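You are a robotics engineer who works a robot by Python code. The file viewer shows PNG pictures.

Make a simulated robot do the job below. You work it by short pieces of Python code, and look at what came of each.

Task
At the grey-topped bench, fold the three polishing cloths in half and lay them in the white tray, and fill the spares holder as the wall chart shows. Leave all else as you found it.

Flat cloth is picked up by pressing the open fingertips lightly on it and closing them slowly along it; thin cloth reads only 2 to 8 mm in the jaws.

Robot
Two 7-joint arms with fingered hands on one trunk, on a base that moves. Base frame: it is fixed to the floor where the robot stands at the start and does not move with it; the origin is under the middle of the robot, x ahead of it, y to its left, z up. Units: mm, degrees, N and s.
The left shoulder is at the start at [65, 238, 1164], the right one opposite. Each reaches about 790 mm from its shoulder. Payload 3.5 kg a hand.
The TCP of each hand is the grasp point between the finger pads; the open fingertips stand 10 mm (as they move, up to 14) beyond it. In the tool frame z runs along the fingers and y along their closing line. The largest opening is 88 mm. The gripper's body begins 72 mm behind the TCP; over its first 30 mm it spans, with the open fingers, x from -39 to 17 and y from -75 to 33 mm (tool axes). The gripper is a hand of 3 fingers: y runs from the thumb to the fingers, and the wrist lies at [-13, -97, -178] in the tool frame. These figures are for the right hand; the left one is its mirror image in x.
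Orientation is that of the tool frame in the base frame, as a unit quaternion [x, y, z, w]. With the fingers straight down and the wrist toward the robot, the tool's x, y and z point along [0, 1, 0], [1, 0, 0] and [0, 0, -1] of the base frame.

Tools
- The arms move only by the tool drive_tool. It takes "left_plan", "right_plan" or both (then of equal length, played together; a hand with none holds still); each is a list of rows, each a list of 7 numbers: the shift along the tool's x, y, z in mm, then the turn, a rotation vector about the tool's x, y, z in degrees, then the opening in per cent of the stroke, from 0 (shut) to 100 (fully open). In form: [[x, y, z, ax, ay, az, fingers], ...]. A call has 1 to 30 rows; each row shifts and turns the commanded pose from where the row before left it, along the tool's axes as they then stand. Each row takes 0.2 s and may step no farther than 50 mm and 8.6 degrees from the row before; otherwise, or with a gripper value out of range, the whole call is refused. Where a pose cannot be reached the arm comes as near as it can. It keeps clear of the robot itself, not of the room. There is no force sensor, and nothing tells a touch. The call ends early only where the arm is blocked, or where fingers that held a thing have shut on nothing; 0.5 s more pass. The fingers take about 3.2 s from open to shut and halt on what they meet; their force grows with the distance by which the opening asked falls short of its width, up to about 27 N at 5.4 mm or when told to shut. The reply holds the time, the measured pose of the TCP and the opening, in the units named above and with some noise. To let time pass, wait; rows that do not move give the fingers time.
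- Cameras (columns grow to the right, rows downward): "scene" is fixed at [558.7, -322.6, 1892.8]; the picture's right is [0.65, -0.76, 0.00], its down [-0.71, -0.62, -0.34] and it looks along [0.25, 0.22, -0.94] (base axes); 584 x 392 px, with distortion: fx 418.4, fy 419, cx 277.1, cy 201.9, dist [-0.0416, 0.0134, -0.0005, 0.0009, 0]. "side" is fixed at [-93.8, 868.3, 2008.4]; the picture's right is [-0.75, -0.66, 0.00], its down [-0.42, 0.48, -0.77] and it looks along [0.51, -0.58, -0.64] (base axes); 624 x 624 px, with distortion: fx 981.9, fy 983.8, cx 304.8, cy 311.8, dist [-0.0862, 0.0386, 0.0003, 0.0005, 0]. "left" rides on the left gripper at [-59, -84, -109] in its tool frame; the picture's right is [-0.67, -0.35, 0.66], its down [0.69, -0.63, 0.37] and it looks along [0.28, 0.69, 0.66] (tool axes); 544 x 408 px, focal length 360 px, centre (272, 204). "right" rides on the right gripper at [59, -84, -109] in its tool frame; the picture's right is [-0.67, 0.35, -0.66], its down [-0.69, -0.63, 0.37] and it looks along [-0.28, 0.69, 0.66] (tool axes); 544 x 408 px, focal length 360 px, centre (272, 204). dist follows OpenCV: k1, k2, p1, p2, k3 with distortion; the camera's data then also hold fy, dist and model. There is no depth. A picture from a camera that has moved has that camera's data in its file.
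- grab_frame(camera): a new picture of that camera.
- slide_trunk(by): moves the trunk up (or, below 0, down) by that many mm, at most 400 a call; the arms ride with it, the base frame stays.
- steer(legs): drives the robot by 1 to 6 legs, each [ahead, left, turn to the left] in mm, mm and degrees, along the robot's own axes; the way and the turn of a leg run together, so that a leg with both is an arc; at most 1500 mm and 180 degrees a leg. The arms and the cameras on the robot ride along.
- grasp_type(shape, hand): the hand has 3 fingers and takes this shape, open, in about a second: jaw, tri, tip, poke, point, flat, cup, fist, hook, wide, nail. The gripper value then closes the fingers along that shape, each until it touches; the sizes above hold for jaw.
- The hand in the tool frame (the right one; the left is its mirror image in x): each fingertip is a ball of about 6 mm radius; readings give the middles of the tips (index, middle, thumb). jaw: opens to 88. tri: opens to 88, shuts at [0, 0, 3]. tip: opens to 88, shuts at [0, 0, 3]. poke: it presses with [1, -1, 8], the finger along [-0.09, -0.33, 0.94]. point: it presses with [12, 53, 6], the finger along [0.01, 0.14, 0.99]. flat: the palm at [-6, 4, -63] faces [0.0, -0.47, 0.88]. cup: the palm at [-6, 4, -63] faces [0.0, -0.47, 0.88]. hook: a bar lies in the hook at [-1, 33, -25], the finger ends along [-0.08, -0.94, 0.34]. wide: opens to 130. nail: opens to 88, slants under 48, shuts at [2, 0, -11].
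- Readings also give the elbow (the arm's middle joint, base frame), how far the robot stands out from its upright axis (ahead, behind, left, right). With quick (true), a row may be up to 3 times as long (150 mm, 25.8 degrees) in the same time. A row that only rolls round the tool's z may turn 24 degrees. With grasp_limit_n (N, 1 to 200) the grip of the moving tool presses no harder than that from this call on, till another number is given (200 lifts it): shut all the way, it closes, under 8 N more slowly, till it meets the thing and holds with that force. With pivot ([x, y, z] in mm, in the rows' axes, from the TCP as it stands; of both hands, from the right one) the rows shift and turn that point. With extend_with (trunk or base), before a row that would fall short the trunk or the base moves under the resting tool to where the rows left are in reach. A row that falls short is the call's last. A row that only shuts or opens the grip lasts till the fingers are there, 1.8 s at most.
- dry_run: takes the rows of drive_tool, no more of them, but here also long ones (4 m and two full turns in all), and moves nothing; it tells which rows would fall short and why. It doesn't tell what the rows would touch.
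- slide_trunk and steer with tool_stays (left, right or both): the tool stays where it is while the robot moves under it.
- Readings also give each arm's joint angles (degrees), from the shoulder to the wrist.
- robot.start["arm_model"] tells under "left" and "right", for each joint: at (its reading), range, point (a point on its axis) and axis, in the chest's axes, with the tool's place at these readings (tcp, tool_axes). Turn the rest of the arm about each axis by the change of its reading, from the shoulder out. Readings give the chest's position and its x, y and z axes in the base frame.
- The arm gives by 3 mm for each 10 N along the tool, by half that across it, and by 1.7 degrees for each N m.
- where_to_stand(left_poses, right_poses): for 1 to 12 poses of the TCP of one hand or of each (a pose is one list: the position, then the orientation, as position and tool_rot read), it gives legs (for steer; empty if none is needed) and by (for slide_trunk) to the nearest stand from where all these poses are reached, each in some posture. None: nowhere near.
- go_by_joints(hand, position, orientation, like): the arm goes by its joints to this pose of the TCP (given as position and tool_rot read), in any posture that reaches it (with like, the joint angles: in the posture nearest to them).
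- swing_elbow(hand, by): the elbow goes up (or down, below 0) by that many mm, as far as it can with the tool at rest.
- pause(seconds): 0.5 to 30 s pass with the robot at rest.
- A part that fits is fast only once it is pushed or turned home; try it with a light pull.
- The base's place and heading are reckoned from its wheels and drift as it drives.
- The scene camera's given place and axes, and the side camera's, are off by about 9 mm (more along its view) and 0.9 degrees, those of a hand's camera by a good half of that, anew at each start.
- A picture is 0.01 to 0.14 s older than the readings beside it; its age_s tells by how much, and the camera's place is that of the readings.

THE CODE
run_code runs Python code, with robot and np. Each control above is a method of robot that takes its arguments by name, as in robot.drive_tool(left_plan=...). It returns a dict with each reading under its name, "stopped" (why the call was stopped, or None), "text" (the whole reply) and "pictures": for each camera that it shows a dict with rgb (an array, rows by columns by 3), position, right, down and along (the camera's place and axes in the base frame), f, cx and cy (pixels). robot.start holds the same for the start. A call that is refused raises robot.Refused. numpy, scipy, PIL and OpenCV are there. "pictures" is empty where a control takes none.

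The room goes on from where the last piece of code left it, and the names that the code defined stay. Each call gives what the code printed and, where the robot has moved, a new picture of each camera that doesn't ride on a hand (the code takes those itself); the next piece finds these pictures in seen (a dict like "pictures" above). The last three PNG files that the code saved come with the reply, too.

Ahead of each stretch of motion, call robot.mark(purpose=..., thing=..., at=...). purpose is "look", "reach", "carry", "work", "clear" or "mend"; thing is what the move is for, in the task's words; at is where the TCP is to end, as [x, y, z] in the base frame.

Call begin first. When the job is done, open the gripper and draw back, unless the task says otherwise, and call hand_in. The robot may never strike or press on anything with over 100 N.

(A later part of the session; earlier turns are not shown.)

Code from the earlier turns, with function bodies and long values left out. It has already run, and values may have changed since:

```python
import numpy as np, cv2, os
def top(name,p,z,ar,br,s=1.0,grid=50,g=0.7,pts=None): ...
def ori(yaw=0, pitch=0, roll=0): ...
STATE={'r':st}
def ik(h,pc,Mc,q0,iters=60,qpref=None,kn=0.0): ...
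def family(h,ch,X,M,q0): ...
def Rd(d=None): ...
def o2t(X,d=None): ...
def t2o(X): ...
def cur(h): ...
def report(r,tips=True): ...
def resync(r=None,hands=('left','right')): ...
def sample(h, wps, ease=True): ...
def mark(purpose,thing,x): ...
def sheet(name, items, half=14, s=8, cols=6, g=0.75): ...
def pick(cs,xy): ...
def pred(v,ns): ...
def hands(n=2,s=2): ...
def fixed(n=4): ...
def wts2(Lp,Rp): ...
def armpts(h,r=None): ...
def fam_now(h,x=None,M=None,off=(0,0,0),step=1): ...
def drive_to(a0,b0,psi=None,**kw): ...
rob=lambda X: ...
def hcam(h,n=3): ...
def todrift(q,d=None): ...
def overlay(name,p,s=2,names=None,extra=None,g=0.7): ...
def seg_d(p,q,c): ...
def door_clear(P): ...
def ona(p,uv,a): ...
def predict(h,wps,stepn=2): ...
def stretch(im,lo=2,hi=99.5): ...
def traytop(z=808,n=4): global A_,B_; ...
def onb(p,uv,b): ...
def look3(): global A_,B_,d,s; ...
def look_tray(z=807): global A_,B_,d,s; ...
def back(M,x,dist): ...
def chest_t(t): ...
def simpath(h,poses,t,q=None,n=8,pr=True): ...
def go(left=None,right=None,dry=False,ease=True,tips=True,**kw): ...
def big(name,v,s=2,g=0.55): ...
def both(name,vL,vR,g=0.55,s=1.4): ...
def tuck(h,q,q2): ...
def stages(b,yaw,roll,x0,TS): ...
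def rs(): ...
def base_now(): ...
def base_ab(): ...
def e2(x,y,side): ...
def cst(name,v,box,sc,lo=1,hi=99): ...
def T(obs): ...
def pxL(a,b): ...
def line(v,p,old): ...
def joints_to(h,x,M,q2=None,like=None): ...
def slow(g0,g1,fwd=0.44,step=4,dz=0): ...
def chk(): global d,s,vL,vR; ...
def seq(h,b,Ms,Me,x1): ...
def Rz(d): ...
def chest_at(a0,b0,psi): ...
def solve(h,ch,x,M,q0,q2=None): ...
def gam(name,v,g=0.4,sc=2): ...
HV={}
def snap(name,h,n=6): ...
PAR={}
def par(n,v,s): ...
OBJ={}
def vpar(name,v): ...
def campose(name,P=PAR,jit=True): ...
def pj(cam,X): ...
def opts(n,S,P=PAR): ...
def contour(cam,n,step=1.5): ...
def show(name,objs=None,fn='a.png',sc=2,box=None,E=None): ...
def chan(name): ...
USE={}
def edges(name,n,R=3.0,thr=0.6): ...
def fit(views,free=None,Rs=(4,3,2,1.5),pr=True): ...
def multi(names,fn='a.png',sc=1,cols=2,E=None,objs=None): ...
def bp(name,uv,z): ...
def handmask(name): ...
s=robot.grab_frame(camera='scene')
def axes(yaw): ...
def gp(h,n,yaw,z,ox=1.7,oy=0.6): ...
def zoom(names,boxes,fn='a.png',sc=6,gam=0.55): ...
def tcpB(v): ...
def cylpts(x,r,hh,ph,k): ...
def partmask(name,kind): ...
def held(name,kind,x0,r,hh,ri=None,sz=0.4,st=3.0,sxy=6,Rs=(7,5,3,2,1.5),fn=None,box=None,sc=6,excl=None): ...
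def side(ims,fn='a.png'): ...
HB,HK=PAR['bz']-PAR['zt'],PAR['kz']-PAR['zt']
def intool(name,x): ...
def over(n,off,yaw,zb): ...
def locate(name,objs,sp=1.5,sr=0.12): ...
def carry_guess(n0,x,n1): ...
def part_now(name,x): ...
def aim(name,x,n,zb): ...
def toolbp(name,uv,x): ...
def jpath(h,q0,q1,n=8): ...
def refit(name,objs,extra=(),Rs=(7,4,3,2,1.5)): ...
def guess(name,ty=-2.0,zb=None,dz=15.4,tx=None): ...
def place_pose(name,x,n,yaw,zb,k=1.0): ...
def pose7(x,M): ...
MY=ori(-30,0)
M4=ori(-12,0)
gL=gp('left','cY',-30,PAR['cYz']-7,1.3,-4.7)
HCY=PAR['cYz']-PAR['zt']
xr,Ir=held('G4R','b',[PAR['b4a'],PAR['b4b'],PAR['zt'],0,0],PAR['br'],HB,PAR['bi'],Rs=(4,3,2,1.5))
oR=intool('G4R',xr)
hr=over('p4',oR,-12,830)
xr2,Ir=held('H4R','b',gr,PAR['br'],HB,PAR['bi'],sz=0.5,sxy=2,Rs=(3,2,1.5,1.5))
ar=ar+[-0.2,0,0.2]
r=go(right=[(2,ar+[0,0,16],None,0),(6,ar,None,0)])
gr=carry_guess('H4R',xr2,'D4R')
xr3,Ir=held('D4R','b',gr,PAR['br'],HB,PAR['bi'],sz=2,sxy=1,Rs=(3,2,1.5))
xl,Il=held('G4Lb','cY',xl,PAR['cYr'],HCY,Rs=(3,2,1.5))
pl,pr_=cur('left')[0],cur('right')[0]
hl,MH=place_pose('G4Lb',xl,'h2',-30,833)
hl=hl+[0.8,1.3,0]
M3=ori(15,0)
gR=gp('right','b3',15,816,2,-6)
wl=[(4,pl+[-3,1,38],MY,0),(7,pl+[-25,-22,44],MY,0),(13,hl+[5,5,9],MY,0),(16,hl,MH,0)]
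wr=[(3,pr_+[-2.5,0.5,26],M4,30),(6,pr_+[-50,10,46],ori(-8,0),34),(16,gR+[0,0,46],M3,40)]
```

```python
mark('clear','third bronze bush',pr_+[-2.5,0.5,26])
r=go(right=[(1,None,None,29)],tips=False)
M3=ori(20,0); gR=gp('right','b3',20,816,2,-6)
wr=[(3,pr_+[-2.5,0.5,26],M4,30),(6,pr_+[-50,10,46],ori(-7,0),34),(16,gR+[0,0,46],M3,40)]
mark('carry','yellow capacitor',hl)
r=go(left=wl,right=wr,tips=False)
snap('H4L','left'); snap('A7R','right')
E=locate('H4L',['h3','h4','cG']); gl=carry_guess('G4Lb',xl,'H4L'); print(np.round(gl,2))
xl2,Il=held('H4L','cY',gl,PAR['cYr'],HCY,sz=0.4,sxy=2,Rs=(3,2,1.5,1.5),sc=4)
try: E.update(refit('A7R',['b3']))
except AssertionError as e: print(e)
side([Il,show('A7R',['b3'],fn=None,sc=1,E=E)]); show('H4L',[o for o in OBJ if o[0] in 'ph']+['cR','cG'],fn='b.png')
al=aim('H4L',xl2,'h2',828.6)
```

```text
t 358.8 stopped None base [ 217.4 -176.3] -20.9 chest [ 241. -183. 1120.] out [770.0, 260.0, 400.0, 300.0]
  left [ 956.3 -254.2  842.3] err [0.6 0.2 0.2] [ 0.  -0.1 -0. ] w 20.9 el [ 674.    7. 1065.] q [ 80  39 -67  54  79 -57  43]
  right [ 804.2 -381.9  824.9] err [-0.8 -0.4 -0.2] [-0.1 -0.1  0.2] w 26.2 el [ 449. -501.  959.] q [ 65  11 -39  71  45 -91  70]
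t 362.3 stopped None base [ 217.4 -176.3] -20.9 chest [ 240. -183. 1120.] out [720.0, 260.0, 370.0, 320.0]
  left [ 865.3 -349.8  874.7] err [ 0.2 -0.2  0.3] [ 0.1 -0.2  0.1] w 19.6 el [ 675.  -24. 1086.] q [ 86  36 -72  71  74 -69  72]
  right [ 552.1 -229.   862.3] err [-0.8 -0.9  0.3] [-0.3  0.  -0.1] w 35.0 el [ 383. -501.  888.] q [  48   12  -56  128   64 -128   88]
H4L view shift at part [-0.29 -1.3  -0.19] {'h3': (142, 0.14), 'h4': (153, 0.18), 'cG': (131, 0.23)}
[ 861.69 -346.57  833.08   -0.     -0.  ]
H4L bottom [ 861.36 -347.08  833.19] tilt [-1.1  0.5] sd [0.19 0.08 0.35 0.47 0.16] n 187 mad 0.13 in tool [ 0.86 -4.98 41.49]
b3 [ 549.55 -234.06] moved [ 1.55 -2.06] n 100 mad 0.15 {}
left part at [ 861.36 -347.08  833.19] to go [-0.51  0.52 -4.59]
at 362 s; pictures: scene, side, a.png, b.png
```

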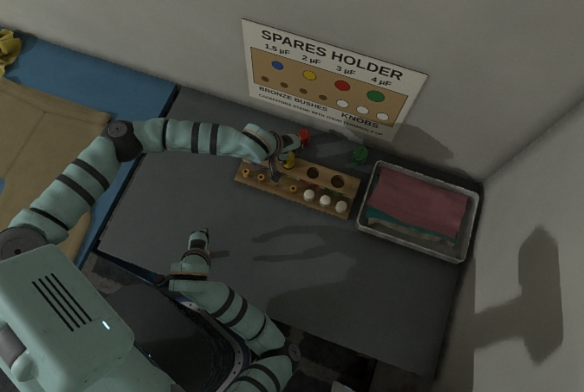

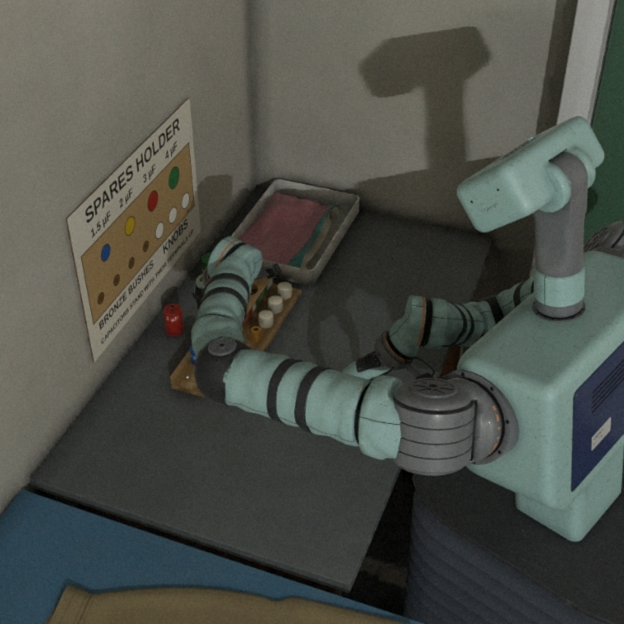

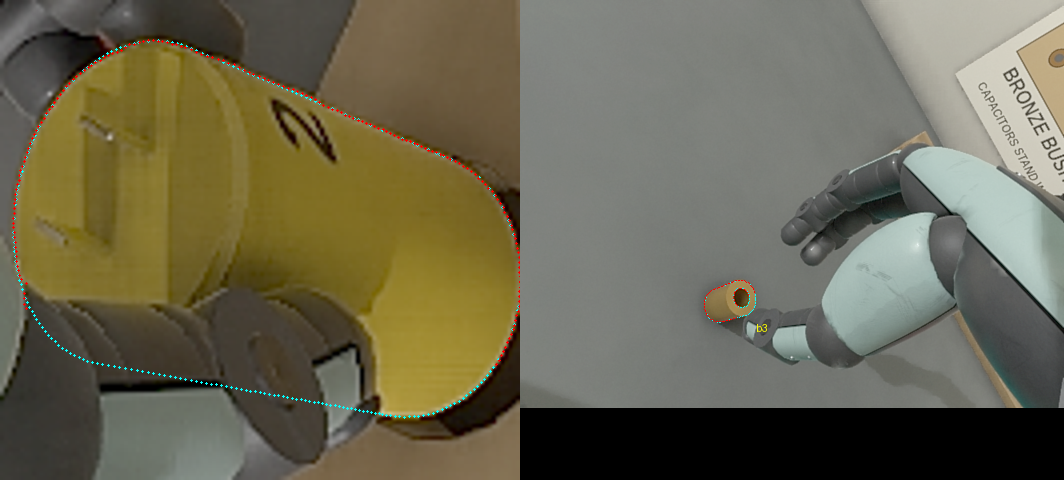

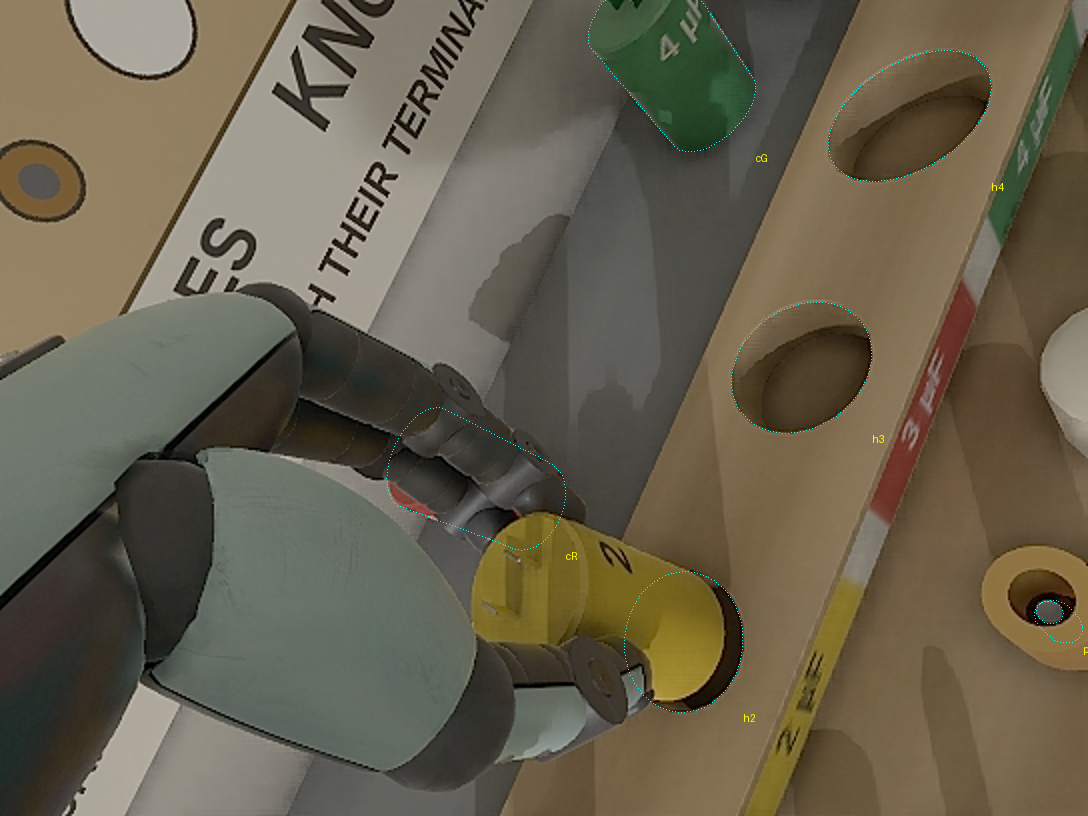

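```python
al=aim('H4L',xl2,'h2',810.2)
mark('work','yellow capacitor into its hole',al)
r=go(left=[(2,al+[0,0,18.6],None,0),(4,al+[0,0,13],None,0),(8,al,None,0)])
snap('D4L','left')
E=locate('D4L',['h3','h4']); gl=carry_guess('H4L',xl2,'D4L'); print(np.round(gl,2))
xl4,Il=held('D4L','cY',gl,PAR['cYr'],HCY,sz=2,sxy=0.7,Rs=(3,2,1.5),excl=lambda U:U[:,0]>315); side([Il])
```

```text
left part at [ 861.36 -347.08  833.19] to go [ -0.51   0.52 -22.99]
t 364.4 stopped None base [ 217.4 -176.3] -20.9 chest [ 240. -183. 1120.] out [720.0, 260.0, 370.0, 320.0]
  left [ 864.4 -349.2  852.2] err [-0.2 -0.1  0.8] [ 0.1 -0.2  0.1] w 19.2 el [ 672.  -25. 1074.] q [ 84  34 -73  70  71 -66  72]
      tips [[-4.9, 14.7, 3.8], [9.0, 16.5, 3.9], [-0.2, -20.3, 2.7]]
  right [ 552.1 -228.6  861.9] err [-0.9 -0.5 -0.1] [-0.2  0.1 -0.1] w 35.0 el [ 383. -501.  887.] q [  48   12  -56  128   64 -128   88]
      tips [[4.5, 23.0, 3.3], [-9.1, 22.5, 2.6], [0.4, -24.2, 2.1]]
D4L view shift at part [-0.29 -1.27 -0.14] {'h3': (150, 0.16), 'h4': (119, 0.16)}
[ 860.52 -346.51  810.72   -0.02    0.01]
D4L bottom [ 860.73 -346.45  811.49] tilt [-2.1  0.5] sd [0.64 0.31 0.65 1.2  0.47] n 108 mad 0.17 in tool [ 0.96 -4.71 40.69]
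at 364 s; pictures: scene, side, a.png
```

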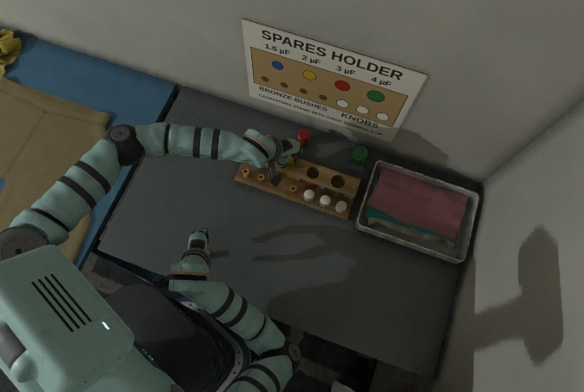

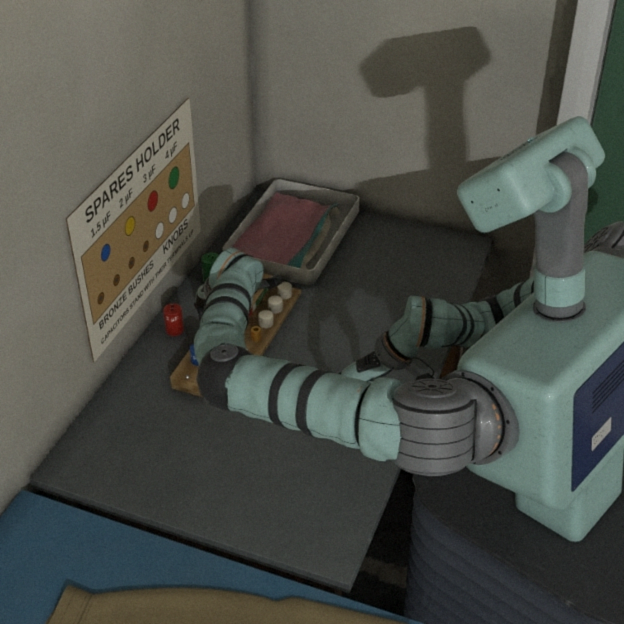

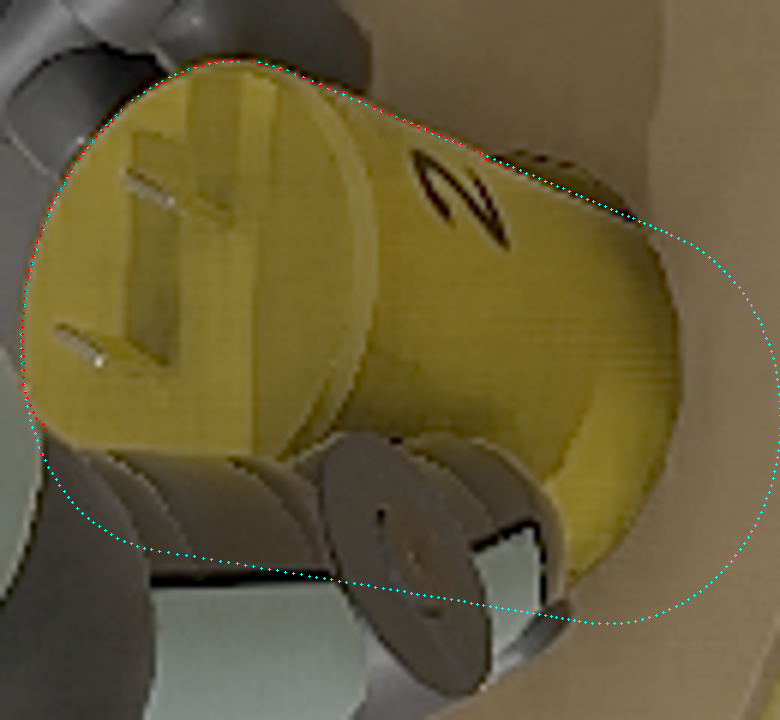

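```python
pl=cur('left')[0]
mark('clear','yellow capacitor',(760,-130,935))
r=go(left=[(1,None,None,50)],tips=False)
gR=gp('right','b3',20,816,2,-6)
wl=[(4,pl+[-2,1,36],MH,52),(7,pl+[-20,35,66],ori(-29,0),52),(13,(760,-130,935),ori(-22,0),52)]
wr=[(7,cur('right')[0],M3,40),(9,gR+[0,0,28],M3,40),(13,gR,M3,40)]
r=go(left=wl,right=wr,tips=False)
assert not r['stopped']
mark('reach','last bronze bush',gR)
r=go(right=[(1,None,None,0)])
snap('G5R','right')
xr,Ir=held('G5R','b',[PAR['b3a'],PAR['b3b'],PAR['zt'],0,0],PAR['br'],HB,PAR['bi'],Rs=(4,3,2,1.5)); side([Ir])
oR=intool('G5R',xr); hr=over('p3',oR,-10,830)+[0.4,0.4,0]; M5=ori(-10,0)
wr=[(3,gR+[4,-2,38],M3,0),(11,hr+[-18,6,18],ori(-8,0),0),(14,hr,M5,0)]
predict('right',wr,3); go(right=wr,dry=True);
```

```text
t 365.7 stopped None base [ 217.4 -176.3] -20.9 chest [ 240. -183. 1120.] out [730.0, 260.0, 370.0, 320.0]
  left [ 864.6 -349.   851.5] err [-0.1  0.1  0.1] [ 0.1 -0.2  0.1] w 43.8 el [ 672.  -25. 1073.] q [ 84  34 -73  70  71 -66  72]
  right [ 552.3 -228.5  861.9] err [-0.6 -0.5 -0.1] [-0.2  0.1 -0.1] w 35.0 el [ 383. -501.  887.] q [  48   12  -56  128   64 -128   88]
t 369.0 stopped None base [ 217.4 -176.3] -20.9 chest [ 240. -182. 1119.] out [550.0, 260.0, 560.0, 340.0]
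  left [ 759.6 -129.3  934.2] err [-0.4  0.7 -0.8] [-0.2 -0.2  0.3] w 45.5 el [ 617.  198. 1156.] q [ 79  82 -69 128  78 -79  96]
  right [ 553.6 -230.7  816. ] err [-0.9 -0.6  0. ] [-0.2  0.1 -0.1] w 35.0 el [ 363. -516.  877.] q [  45   16  -60  124   53 -115   81]
t 370.9 stopped None base [ 217.4 -176.3] -20.9 chest [ 240. -182. 1119.] out [550.0, 260.0, 560.0, 340.0]
  left [ 759.4 -129.4  934.2] err [-0.6  0.6 -0.8] [-0.2 -0.2  0.1] w 45.5 el [ 617.  198. 1156.] q [ 79  82 -69 128  78 -79  96]
      tips [[-4.3, 29.0, 4.4], [9.5, 28.6, 2.5], [0.5, -29.2, 2.7]]
  right [ 553.5 -230.7  816.2] err [-1.  -0.6  0.2] [-0.2  0.1 -0.1] w 10.6 el [ 363. -516.  877.] q [  45   16  -60  124   53 -115   81]
      tips [[6.5, 9.1, 3.0], [-9.5, 8.6, 2.4], [1.3, -14.1, 1.7]]
G5R bottom [ 547.91 -234.89  800.83] tilt [1.9 0.2] sd [0.35 0.12 0.33 0.58 0.42] n 149 mad 0.17 in tool [-1.98 -6.66 15.39]
   right 3 e 0.0 [  48.   13.  -55.  127.   62. -124.   85.] el [ 380. -506.  886.] wr [ 470. -276. 1034.] 252.0
   right 6 e 0.0 [  52.   14.  -49.  116.   60. -118.   82.] el [ 401. -510.  905.] wr [ 533. -293. 1039.] 250.0
   right 9 e 0.0 [  62.   11.  -43.   91.   54. -106.   78.] el [ 442. -499.  945.] wr [ 642. -318. 1042.] 270.0
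   right 12 e 0.0 [ 68.   9. -42.  74.  50. -98.  75.] el [ 464. -485.  972.] wr [ 696. -328. 1038.] 289.0
   right 14 e 0.0 [ 69.   8. -42.  70.  48. -94.  74.] el [ 466. -480.  974.] wr [ 705. -329. 1025.] 293.0
right max step 43.1 5.0
every row is in reach
at 371 s; pictures: scene, side, a.png
```

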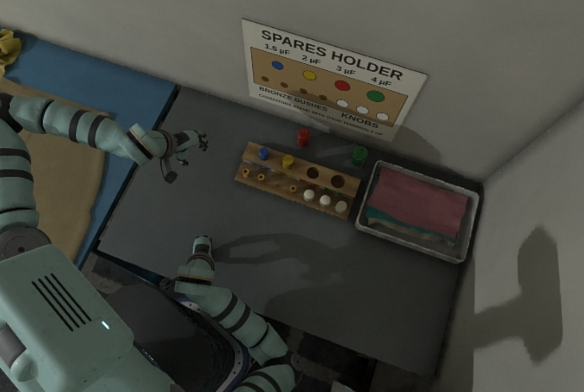

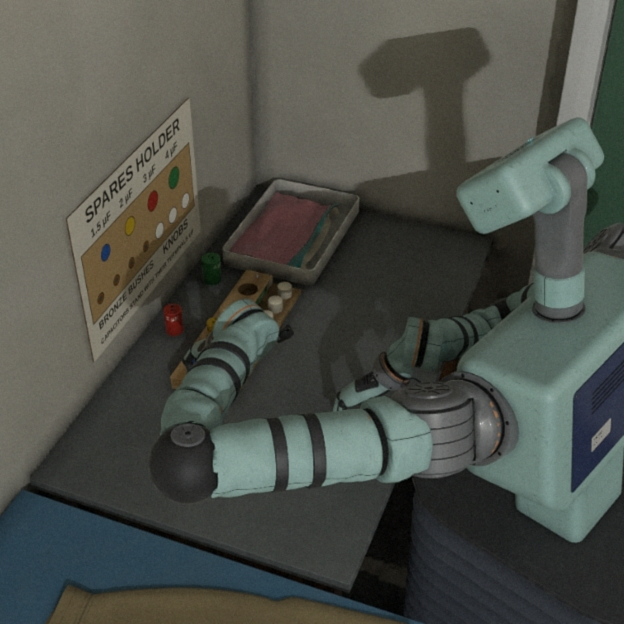

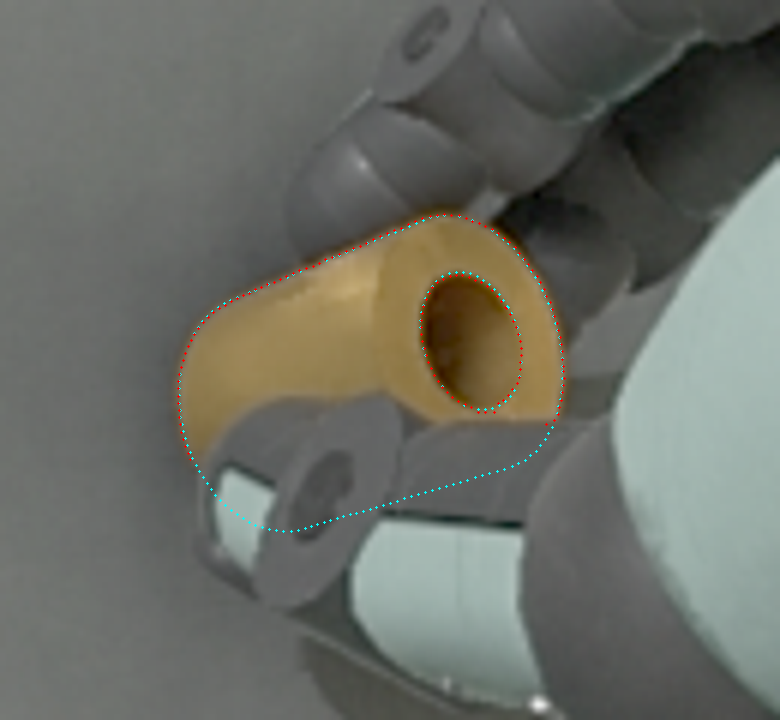

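```python
M5=ori(24,0); hr=over('p3',oR,24,830)+[0.4,0.4,0]
wr=[(3,gR+[4,-2,38],M3,0),(11,hr+[-22,8,18],M5,0),(14,hr,M5,0)]
r=go(right=wr,dry=True); assert r['text'].startswith('every')
mark('carry','last bronze bush',hr)
r=go(right=wr)
snap('H5R','right'); vpar('H5R',HV['H5R'])
gr=carry_guess('G5R',xr,'H5R'); print(np.round(gr,2))
xr2,Ir=held('H5R','b',gr,PAR['br'],HB,PAR['bi'],sz=0.5,sxy=2,Rs=(3,2,1.5,1.5))
side([Ir,show('H5R',['p3'],fn=None,sc=6,box=(190,240,320,360))]); show('H5R',[o for o in OBJ if o[0] in 'ph']+['cR'],fn='b.png',sc=2)
ar=aim('H5R',xr2,'p3',810)
```

```text
right max step 41.4 0.7
every row is in reach
t 374.0 stopped None base [ 217.4 -176.3] -20.9 chest [ 241. -182. 1119.] out [650.0, 260.0, 560.0, 300.0]
  left [ 759.6 -129.4  934.1] err [-0.4  0.6 -0.9] [-0.2 -0.2  0.1] w 45.5 el [ 617.  198. 1157.] q [ 79  82 -69 128  78 -79  96]
      tips [[-4.3, 29.0, 4.4], [9.5, 28.6, 2.5], [0.5, -29.2, 2.7]]
  right [ 802.6 -332.3  844.7] err [ 0.  -0.6 -0.7] [-0.2 -0.1 -0.2] w 10.9 el [ 461. -505.  975.] q [ 68  13 -39  69  65 -79  29]
      tips [[4.7, 9.4, 3.6], [-9.5, 8.6, 2.4], [0.2, -12.4, 2.3]]
[ 797.24 -336.85  829.21    0.03    0.01]
H5R bottom [ 797.07 -336.7   829.54] tilt [ 1.6 -0.3] sd [0.36 0.11 0.37 0.56 0.41] n 150 mad 0.14 in tool [-1.7  -6.81 15.17]
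right part at [ 797.07 -336.7   829.54] to go [ -0.15   0.04 -19.54]
at 374 s; pictures: scene, side, a.png, b.png
```

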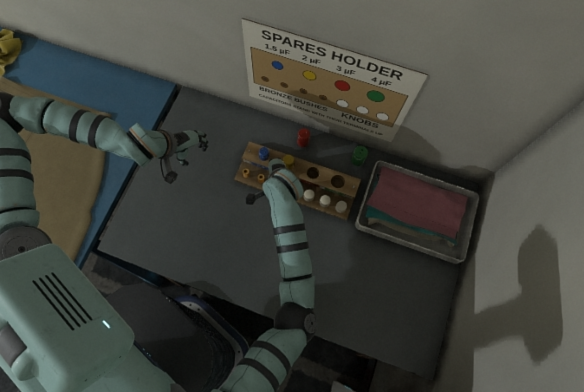

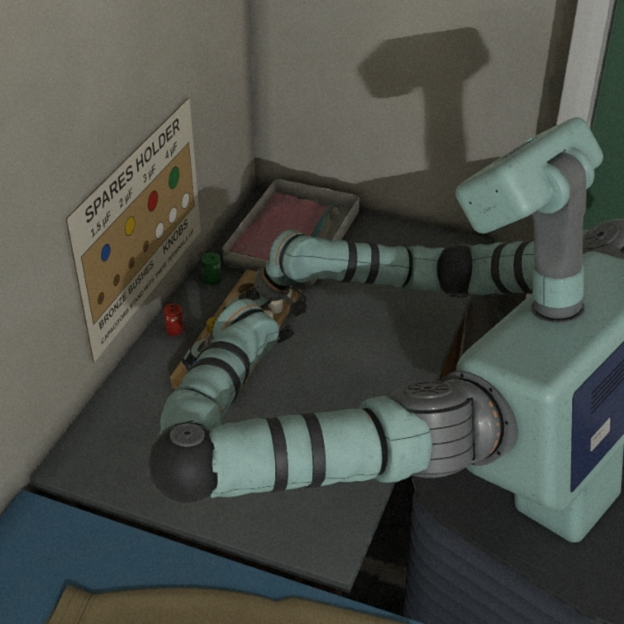

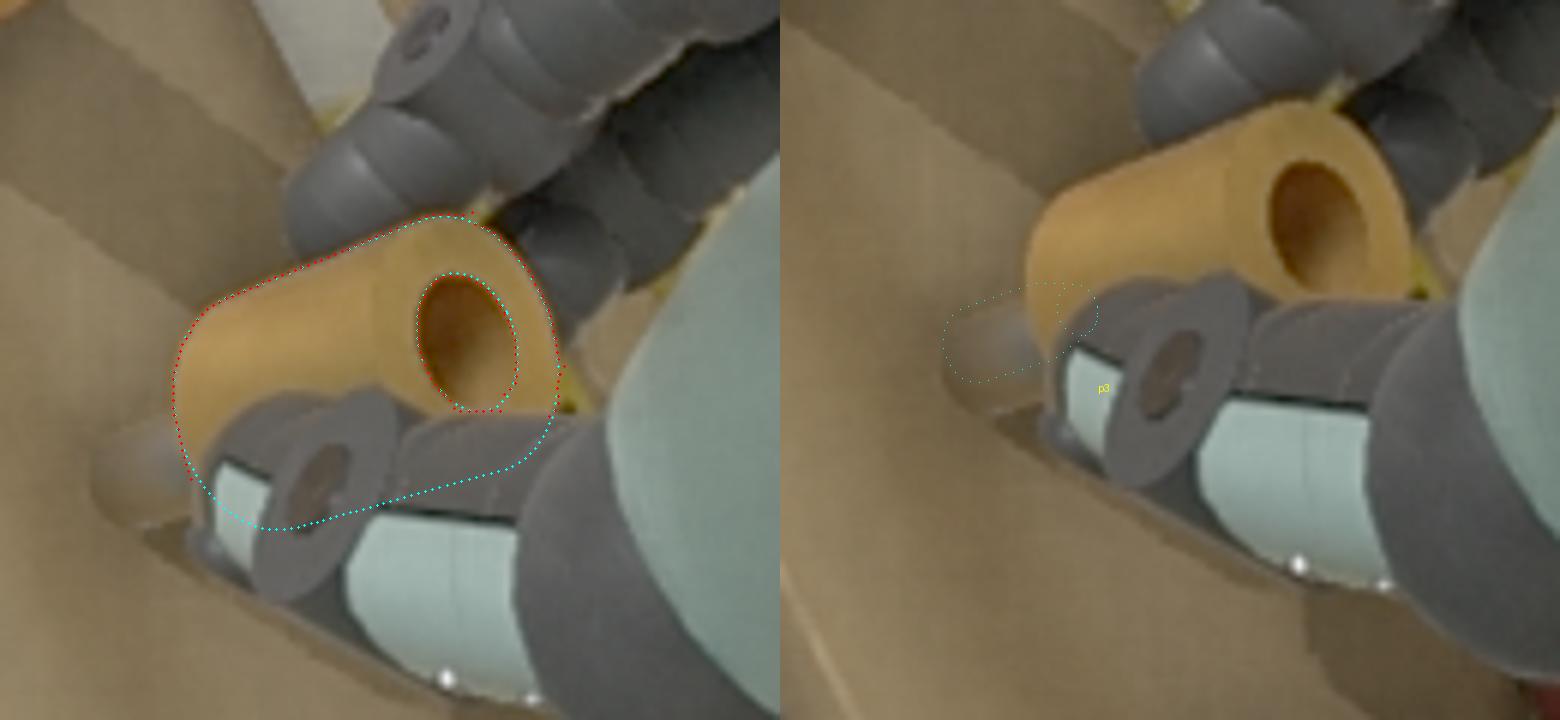

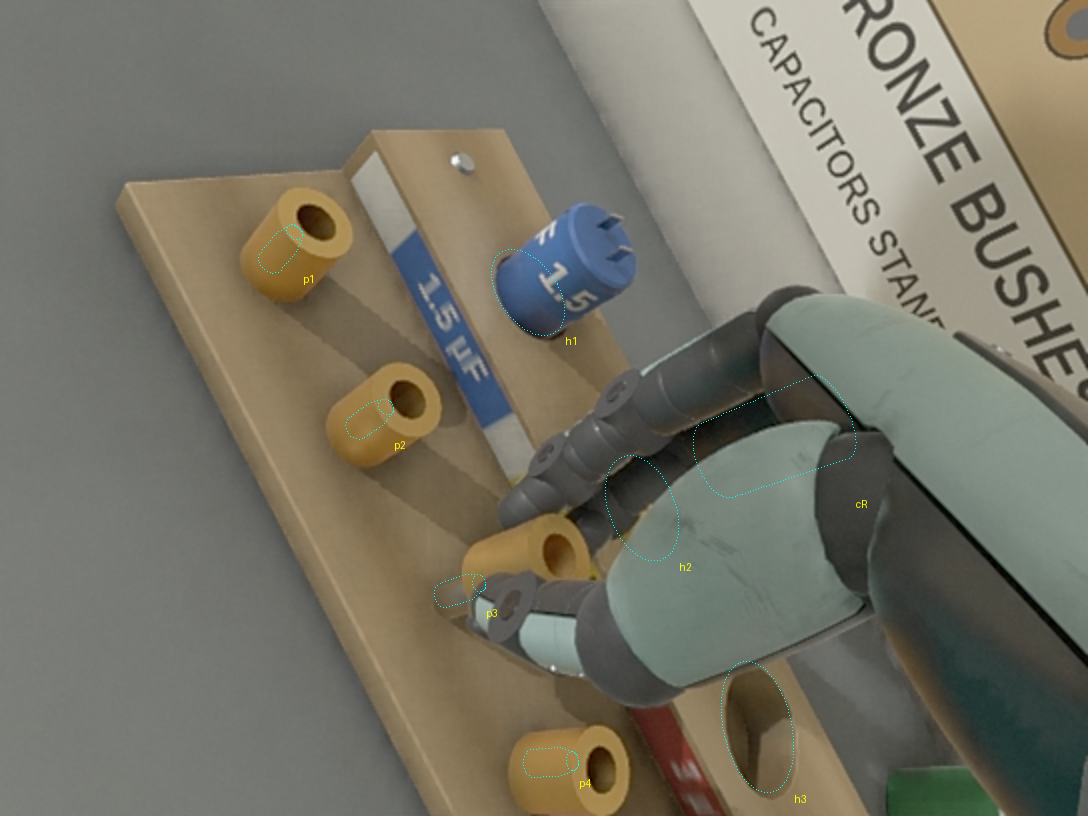

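```python
par('bz2',810.4+HB,0.1)
for k in (1,2,3,4):
    OBJ[f'bp{k}']=dict(prof=[('br','zs'),('br','bz2'),('bi','bz2')],hull=True,circ=[2]); par(f'bp{k}a',PAR[f'p{k}a'],0.6); par(f'bp{k}b',PAR[f'p{k}b'],0.6)
HV['H5R']['mask']=np.zeros((408,544),bool)
USE['H5R']=['h3','bp1','bp2','bp4']
for i in range(3): par(f'vH5R{i}',0,1.5); par(f'vH5R{i+3}',0,0.1)
E=fit(['H5R'],free=lambda x:x[:-1]=='vH5R' or x.startswith('bp'),pr=False)
print({k:round(PAR[k],2) for k in PAR if k.startswith(('bp','vH5R'))})
xr2,Ir=held('H5R','b',carry_guess('G5R',xr,'H5R'),PAR['br'],HB,PAR['bi'],sz=0.5,sxy=2,Rs=(3,2,1.5,1.5))
side([show('H5R',['p3'],fn=None,sc=6,box=(190,240,320,360)),show('H5R',['h1','h3','bp1','bp2','bp4'],fn=None,sc=2,E=E)])
ar=aim('H5R',xr2,'p3',810.2)
```

```text
{'vH5R0': np.float64(-1.24), 'vH5R3': np.float64(0.04), 'vH5R1': np.float64(-1.47), 'vH5R4': np.float64(0.03), 'vH5R2': np.float64(0.04), 'vH5R5': np.float64(-0.04), 'bp1a': np.float64(797.23), 'bp1b': np.float64(-245.0), 'bp2a': np.float64(796.88), 'bp2b': np.float64(-290.08), 'bp3a': 796.91, 'bp3b': -336.66, 'bp4a': np.float64(796.68), 'bp4b': np.float64(-383.05)}
H5R bottom [ 796.94 -334.78  829.32] tilt [ 1.6 -0.3] sd [0.36 0.11 0.37 0.56 0.41] n 150 mad 0.14 in tool [ 0.11 -6.15 15.38]
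right part at [ 796.94 -334.78  829.32] to go [ -0.02  -1.88 -19.12]
at 374 s; pictures: a.png
```

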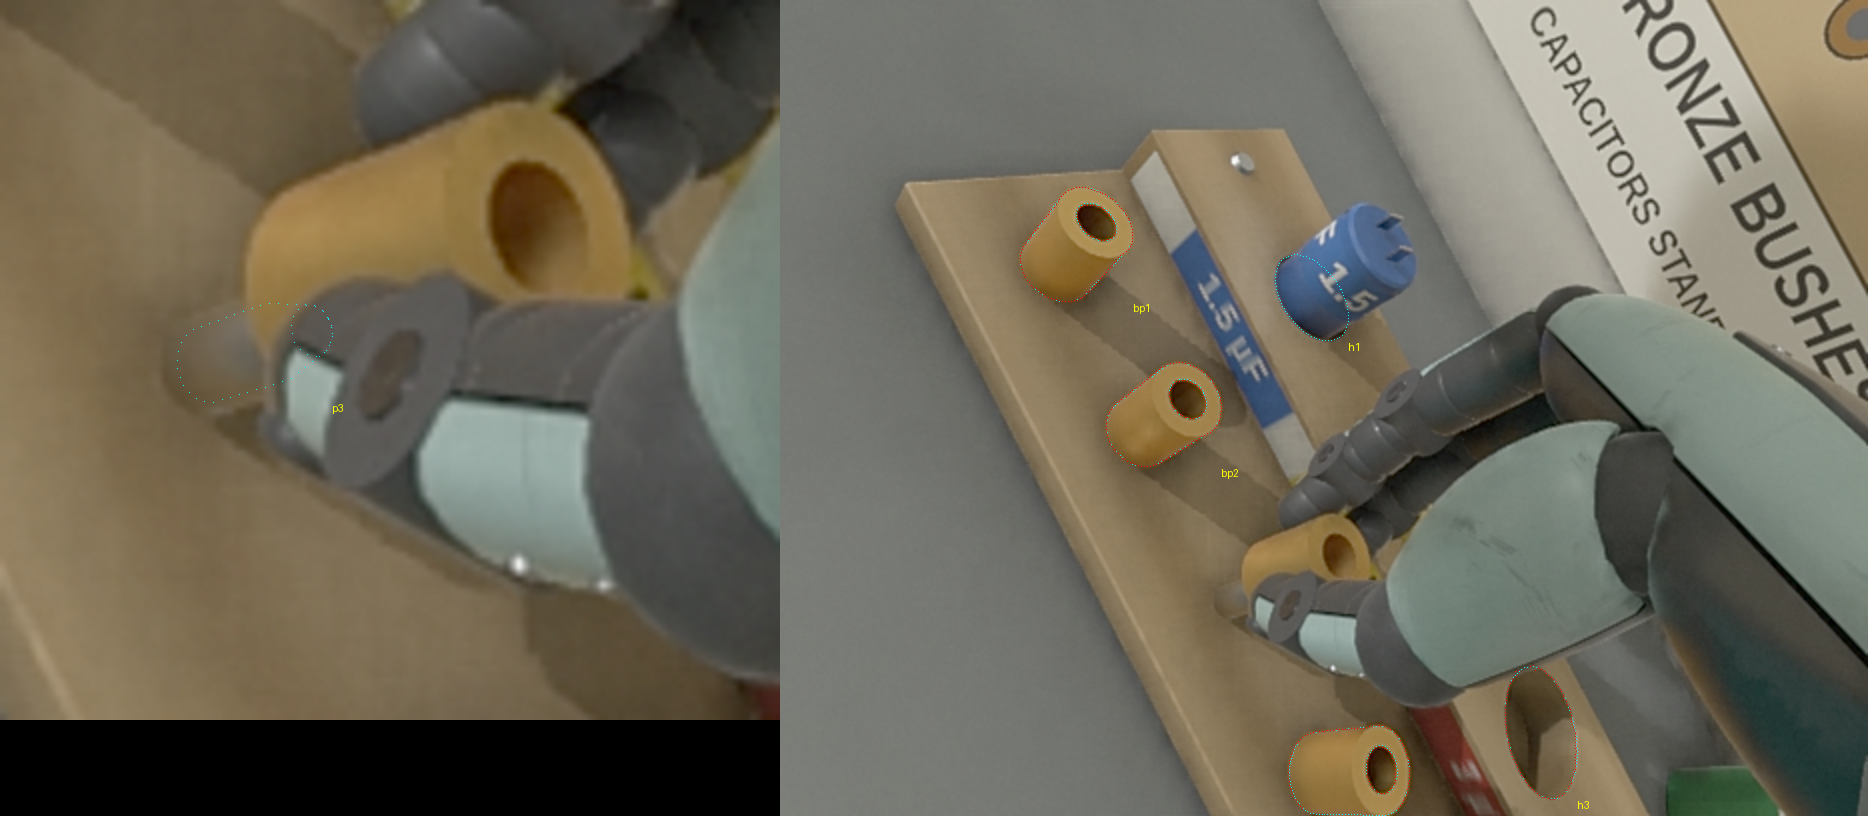

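```python
mark('work','last bronze bush onto its pin',ar)
r=go(right=[(2,ar+[0,0,15.5],None,0),(6,ar,None,0)])
snap('D5R','right'); print(np.round(part_now('H5R',xr2),2))
HV['D5R']['mask']=np.zeros((408,544),bool)
E=locate('D5R',['bp1','bp2']); gr=carry_guess('H5R',xr2,'D5R'); print(np.round(gr,2))
xr3,Ir=held('D5R','b',gr,PAR['br'],HB,PAR['bi'],sz=2,sxy=1,Rs=(3,2,1.5))
qr=STATE['r']['right_joint angles']
for st in ((225,-255,0),(225,-255,3),(220,-255,5)):
    ch=chest_at(*st); print('RIGHT',st)
    for x,yaw,pit in (((958,-358,845),15,0),((958,-358,845),25,0),((958,-524,847),-10,0),((864,-418,855),10,0),((864,-492,857),-10,0)):
        q,e,P,m=solve('right',ch,x,ori(yaw,pit),qr); print('  ',x,yaw,pit,q.round(0),round(e,1),round(m),P[3].round(0),door_clear(P))
s,d=fixed(4)
top('b.png',s,250,(100,700),(-600,200),1.2,50,0.5); side([Ir])
```

```text
t 375.4 stopped None base [ 217.4 -176.3] -20.9 chest [ 241. -182. 1119.] out [650.0, 260.0, 560.0, 300.0]
  left [ 759.3 -129.3  934.4] err [-0.7  0.7 -0.6] [-0.2 -0.2  0.3] w 45.5 el [ 617.  198. 1157.] q [ 79  82 -69 128  78 -79  96]
      tips [[-4.3, 29.0, 4.4], [9.5, 28.6, 2.5], [0.5, -29.2, 2.7]]
  right [ 802.6 -333.6  826.2] err [ 0.1 -0.  -0.1] [-0.2 -0.1 -0.2] w 10.9 el [ 457. -503.  969.] q [ 67  12 -40  67  63 -76  27]
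      tips [[4.8, 8.5, 2.9], [-9.5, 8.6, 2.4], [0.6, -14.0, 2.4]]
[ 796.98 -336.07  810.82]
D5R view shift at part [-0.1   1.94  0.  ] {'bp1': (168, 0.14), 'bp2': (163, 0.16)}
[ 797.02 -336.09  811.04    0.03   -0.01]
D5R bottom [ 796.64 -336.22  811.2 ] tilt [ 1.7 -0.1] sd [0.42 0.12 0.45 0.56 0.43] n 150 mad 0.13 in tool [ 0.12 -6.52 15.01]
RIGHT (225, -255, 0)
   (958, -358, 845) 15 0 [ 78.  17. -32.  35.  58. -65.  27.] 0.1 33 [ 595. -485. 1032.] 269.0
   (958, -358, 845) 25 0 [ 80.  17. -30.  29.  67. -63.   9.] 0.1 27 [ 598. -482. 1041.] 269.0
   (958, -524, 847) -10 0 [ 70.  31. -27.  45.  52. -73.  48.] 0.1 43 [ 577. -568. 1016.] 242.0
   (864, -418, 855) 10 0 [ 57.  34. -29.  83.  61. -89.  54.] 0.1 57 [ 538. -600.  963.] 217.0
   (864, -492, 857) -10 0 [ 53.  37. -25.  85.  56. -97.  71.] 0.1 59 [ 524. -622.  960.] 199.0
RIGHT (225, -255, 3)
   (958, -358, 845) 15 0 [ 73.  23. -31.  44.  58. -69.  32.] 0.1 42 [ 601. -501. 1016.] 270.0
   (958, -358, 845) 25 0 [ 74.  23. -30.  41.  66. -67.  15.] 0.1 39 [ 603. -501. 1022.] 270.0
   (958, -524, 847) -10 0 [ 65.  36. -26.  52.  53. -76.  51.] 0.1 50 [ 580. -579. 1006.] 241.0
   (864, -418, 855) 10 0 [ 53.  38. -27.  87.  62. -90.  56.] 0.1 57 [ 543. -607.  961.] 217.0
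   (864, -492, 857) -10 0 [ 50.  41. -23.  89.  57. -98.  73.] 0.1 55 [ 528. -628.  958.] 199.0
RIGHT (220, -255, 5)
   (958, -358, 845) 15 0 [ 71.  25. -30.  47.  59. -70.  33.] 0.1 45 [ 602. -504. 1013.] 272.0
   (958, -358, 845) 25 0 [ 72.  26. -29.  43.  66. -68.  16.] 0.1 41 [ 604. -504. 1018.] 272.0
   (958, -524, 847) -10 0 [ 63.  38. -24.  53.  54. -77.  51.] 0.1 51 [ 581. -581. 1004.] 242.0
   (864, -418, 855) 10 0 [ 52.  40. -26.  88.  62. -90.  56.] 0.1 56 [ 544. -608.  962.] 218.0
   (864, -492, 857) -10 0 [ 48.  43. -21.  90.  58. -98.  73.] 0.1 54 [ 528. -630.  959.] 199.0
Traceback (most recent call last):
  File "code190", line 12, in <module>
    s,d=fixed(4)
        ~~~~~^^^
  File "code17", line 4, in fixed
    s=dict(cam('S'));d=dict(cam('D'))
           ~~~^^^^^
TypeError: 'tuple' object is not callable
at 375 s; pictures: scene, side
```

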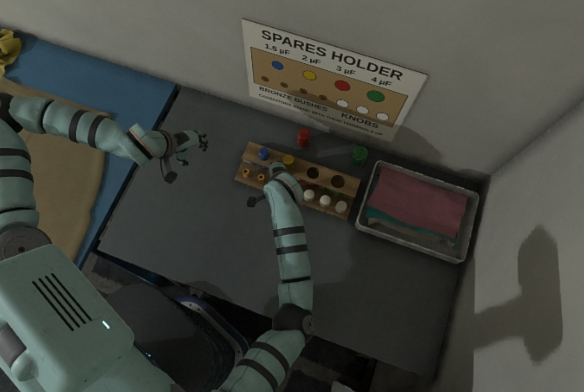

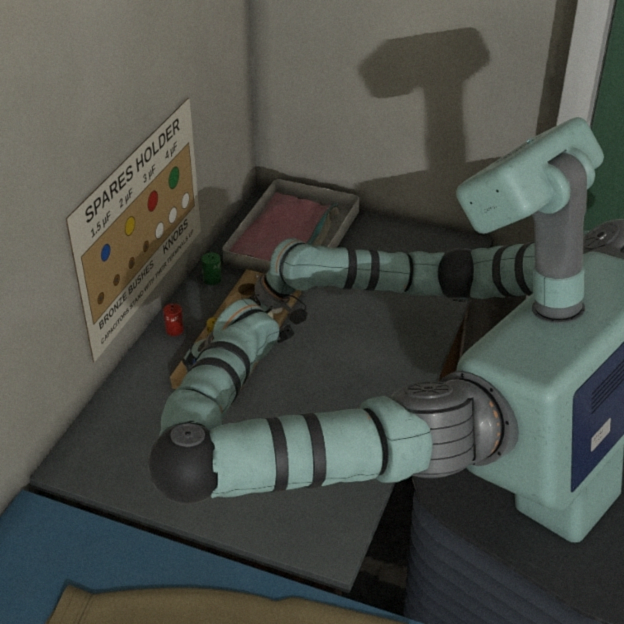

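```python
import linecache,re
src=None
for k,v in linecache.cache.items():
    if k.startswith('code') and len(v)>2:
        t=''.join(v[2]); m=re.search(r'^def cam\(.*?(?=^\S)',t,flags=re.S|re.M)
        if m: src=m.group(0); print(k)
print(src)
if src: exec(src,globals())
s,d=fixed(4)
top('a.png',s,250,(-100,700),(-700,200),1.2,50,0.5)
cst('b.png',d,(350,330,624,624),3)
```

```text
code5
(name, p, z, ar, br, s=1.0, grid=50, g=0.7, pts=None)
at 375 s; pictures: a.png, b.png
```

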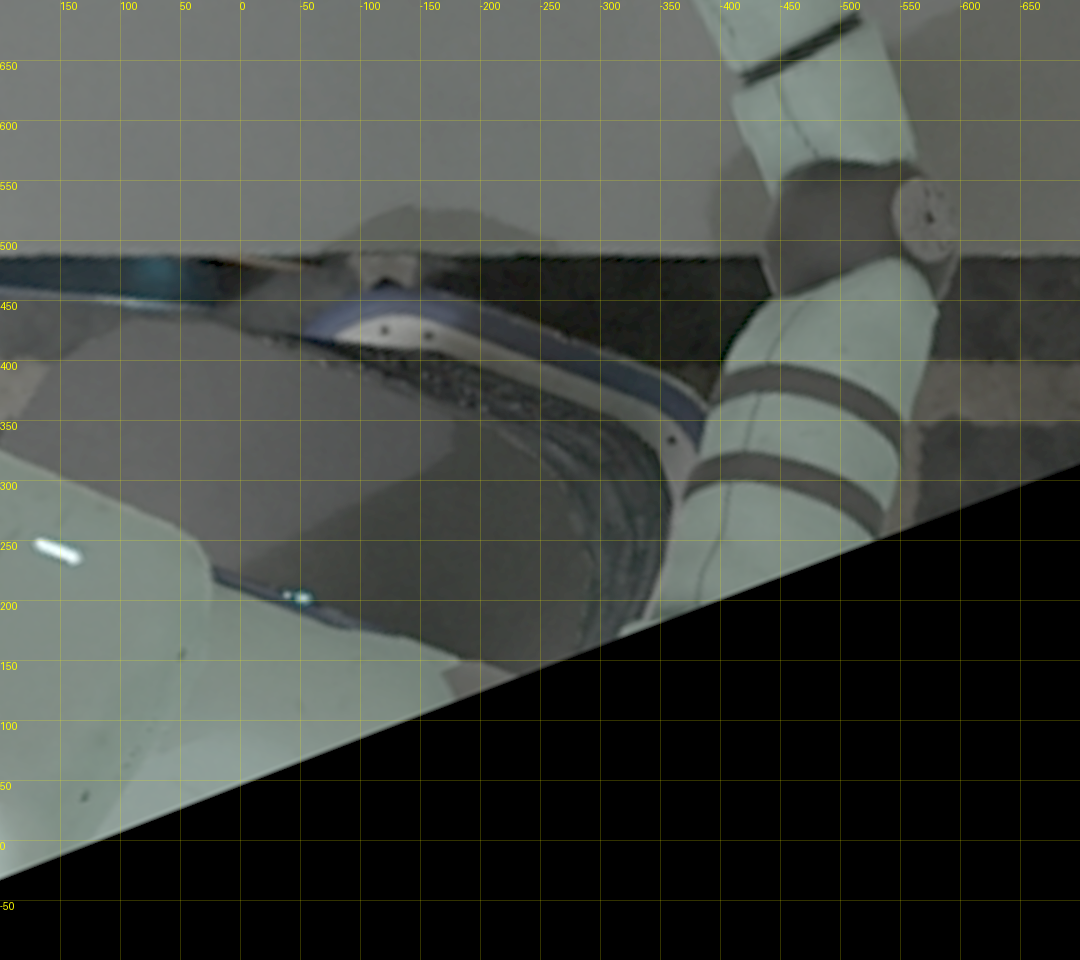

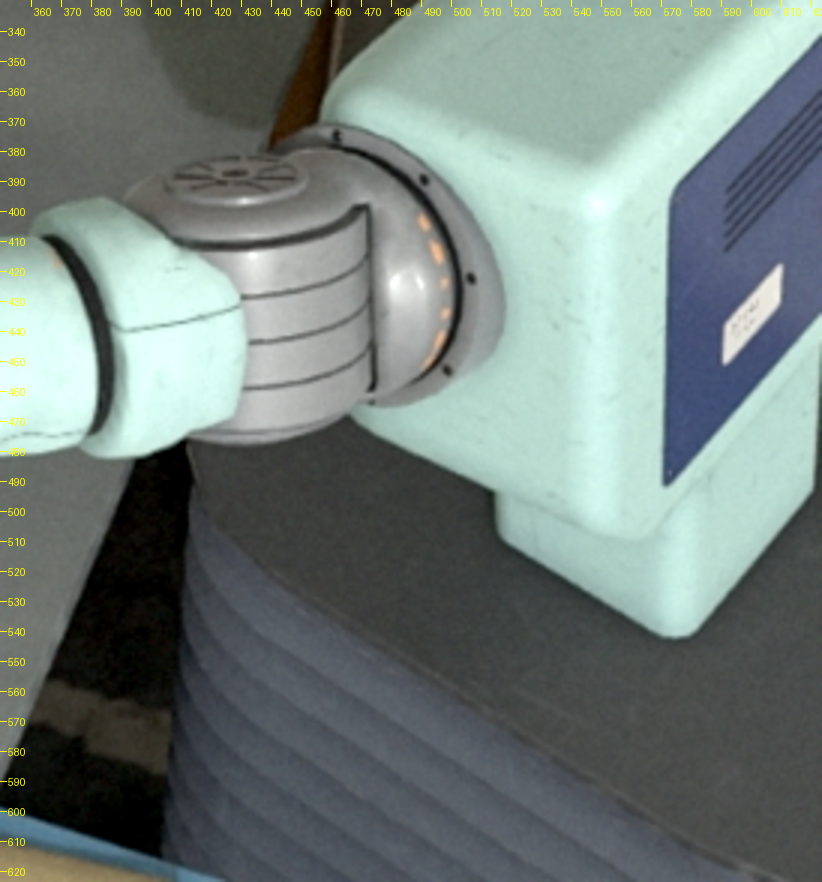

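```python
pr_=cur('right')[0]; ex,ey=axes(24)
mark('clear','last bronze bush',(830,-342,902))
r=go(right=[(1,None,None,29)],tips=False)
MR=ori(15,0)
r=go(right=[(3,pr_-2.5*ey+[0,0,28],M5,29),(6,pr_-2.5*ey+[0,0,62],ori(22,0),38),(9,(830,-342,902),ori(18,0),52)],tips=False)
mark('reach','red capacitor',(830,-342,902))
r=drive_to(222,-255,4,tool_stays='right')
print(r['stopped']); rs(); STAND='C'
print(cur('right')[0].round(1),cur('left')[0].round(1),door_clear(armpts('right')))
snap('A8R','right'); show('A8R',[o for o in OBJ if o[0] in 'h']+['cR','cG'],fn='a.png');
```

```text
t 376.9 stopped None base [ 217.4 -176.3] -21.0 chest [ 240. -182. 1119.] out [650.0, 260.0, 560.0, 300.0]
  left [ 759.3 -129.3  934.8] err [-0.7  0.7 -0.2] [-0.2 -0.2  0.3] w 45.5 el [ 617.  198. 1157.] q [ 79  82 -69 128  78 -79  96]
  right [ 801.9 -334.1  825.9] err [-0.6 -0.5 -0.4] [-0.2 -0.3 -0.4] w 26.0 el [ 456. -504.  968.] q [ 67  12 -40  67  63 -76  27]
t 379.2 stopped None base [ 217.4 -176.3] -20.9 chest [ 241. -182. 1119.] out [690.0, 260.0, 560.0, 300.0]
  left [ 759.6 -129.3  934.6] err [-0.4  0.7 -0.4] [-0.2 -0.2  0.1] w 45.5 el [ 617.  198. 1157.] q [ 79  82 -69 128  78 -79  96]
  right [ 830.  -341.5  901.7] err [ 0.   0.5 -0.3] [ 0.1  0.1 -0. ] w 44.5 el [ 482. -496. 1015.] q [ 76  12 -36  63  67 -84  35]
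t 383.4 stopped None base [ 221.2 -254.3] 4.9 chest [ 246. -251. 1119.] out [660.0, 250.0, 560.0, 430.0]
  left [692.2  19.6 935. ] err [ 2.6 -4.   0. ] [-0.  -0.2 -0.3] w 45.5 el [ 423.  256. 1157.] q [ 79  82 -69 128  78 -79  96]
  right [ 829.4 -337.9  901.6] err [-0.6  4.1 -0.4] [0.  0.  0.5] w 44.7 el [ 564. -580.  970.] q [  58   35  -29   97   69 -102   63]
None
[ 829.4 -337.9  901.6] [692.2  19.6 935. ] 239.0
at 383 s; pictures: scene, side, a.png
```

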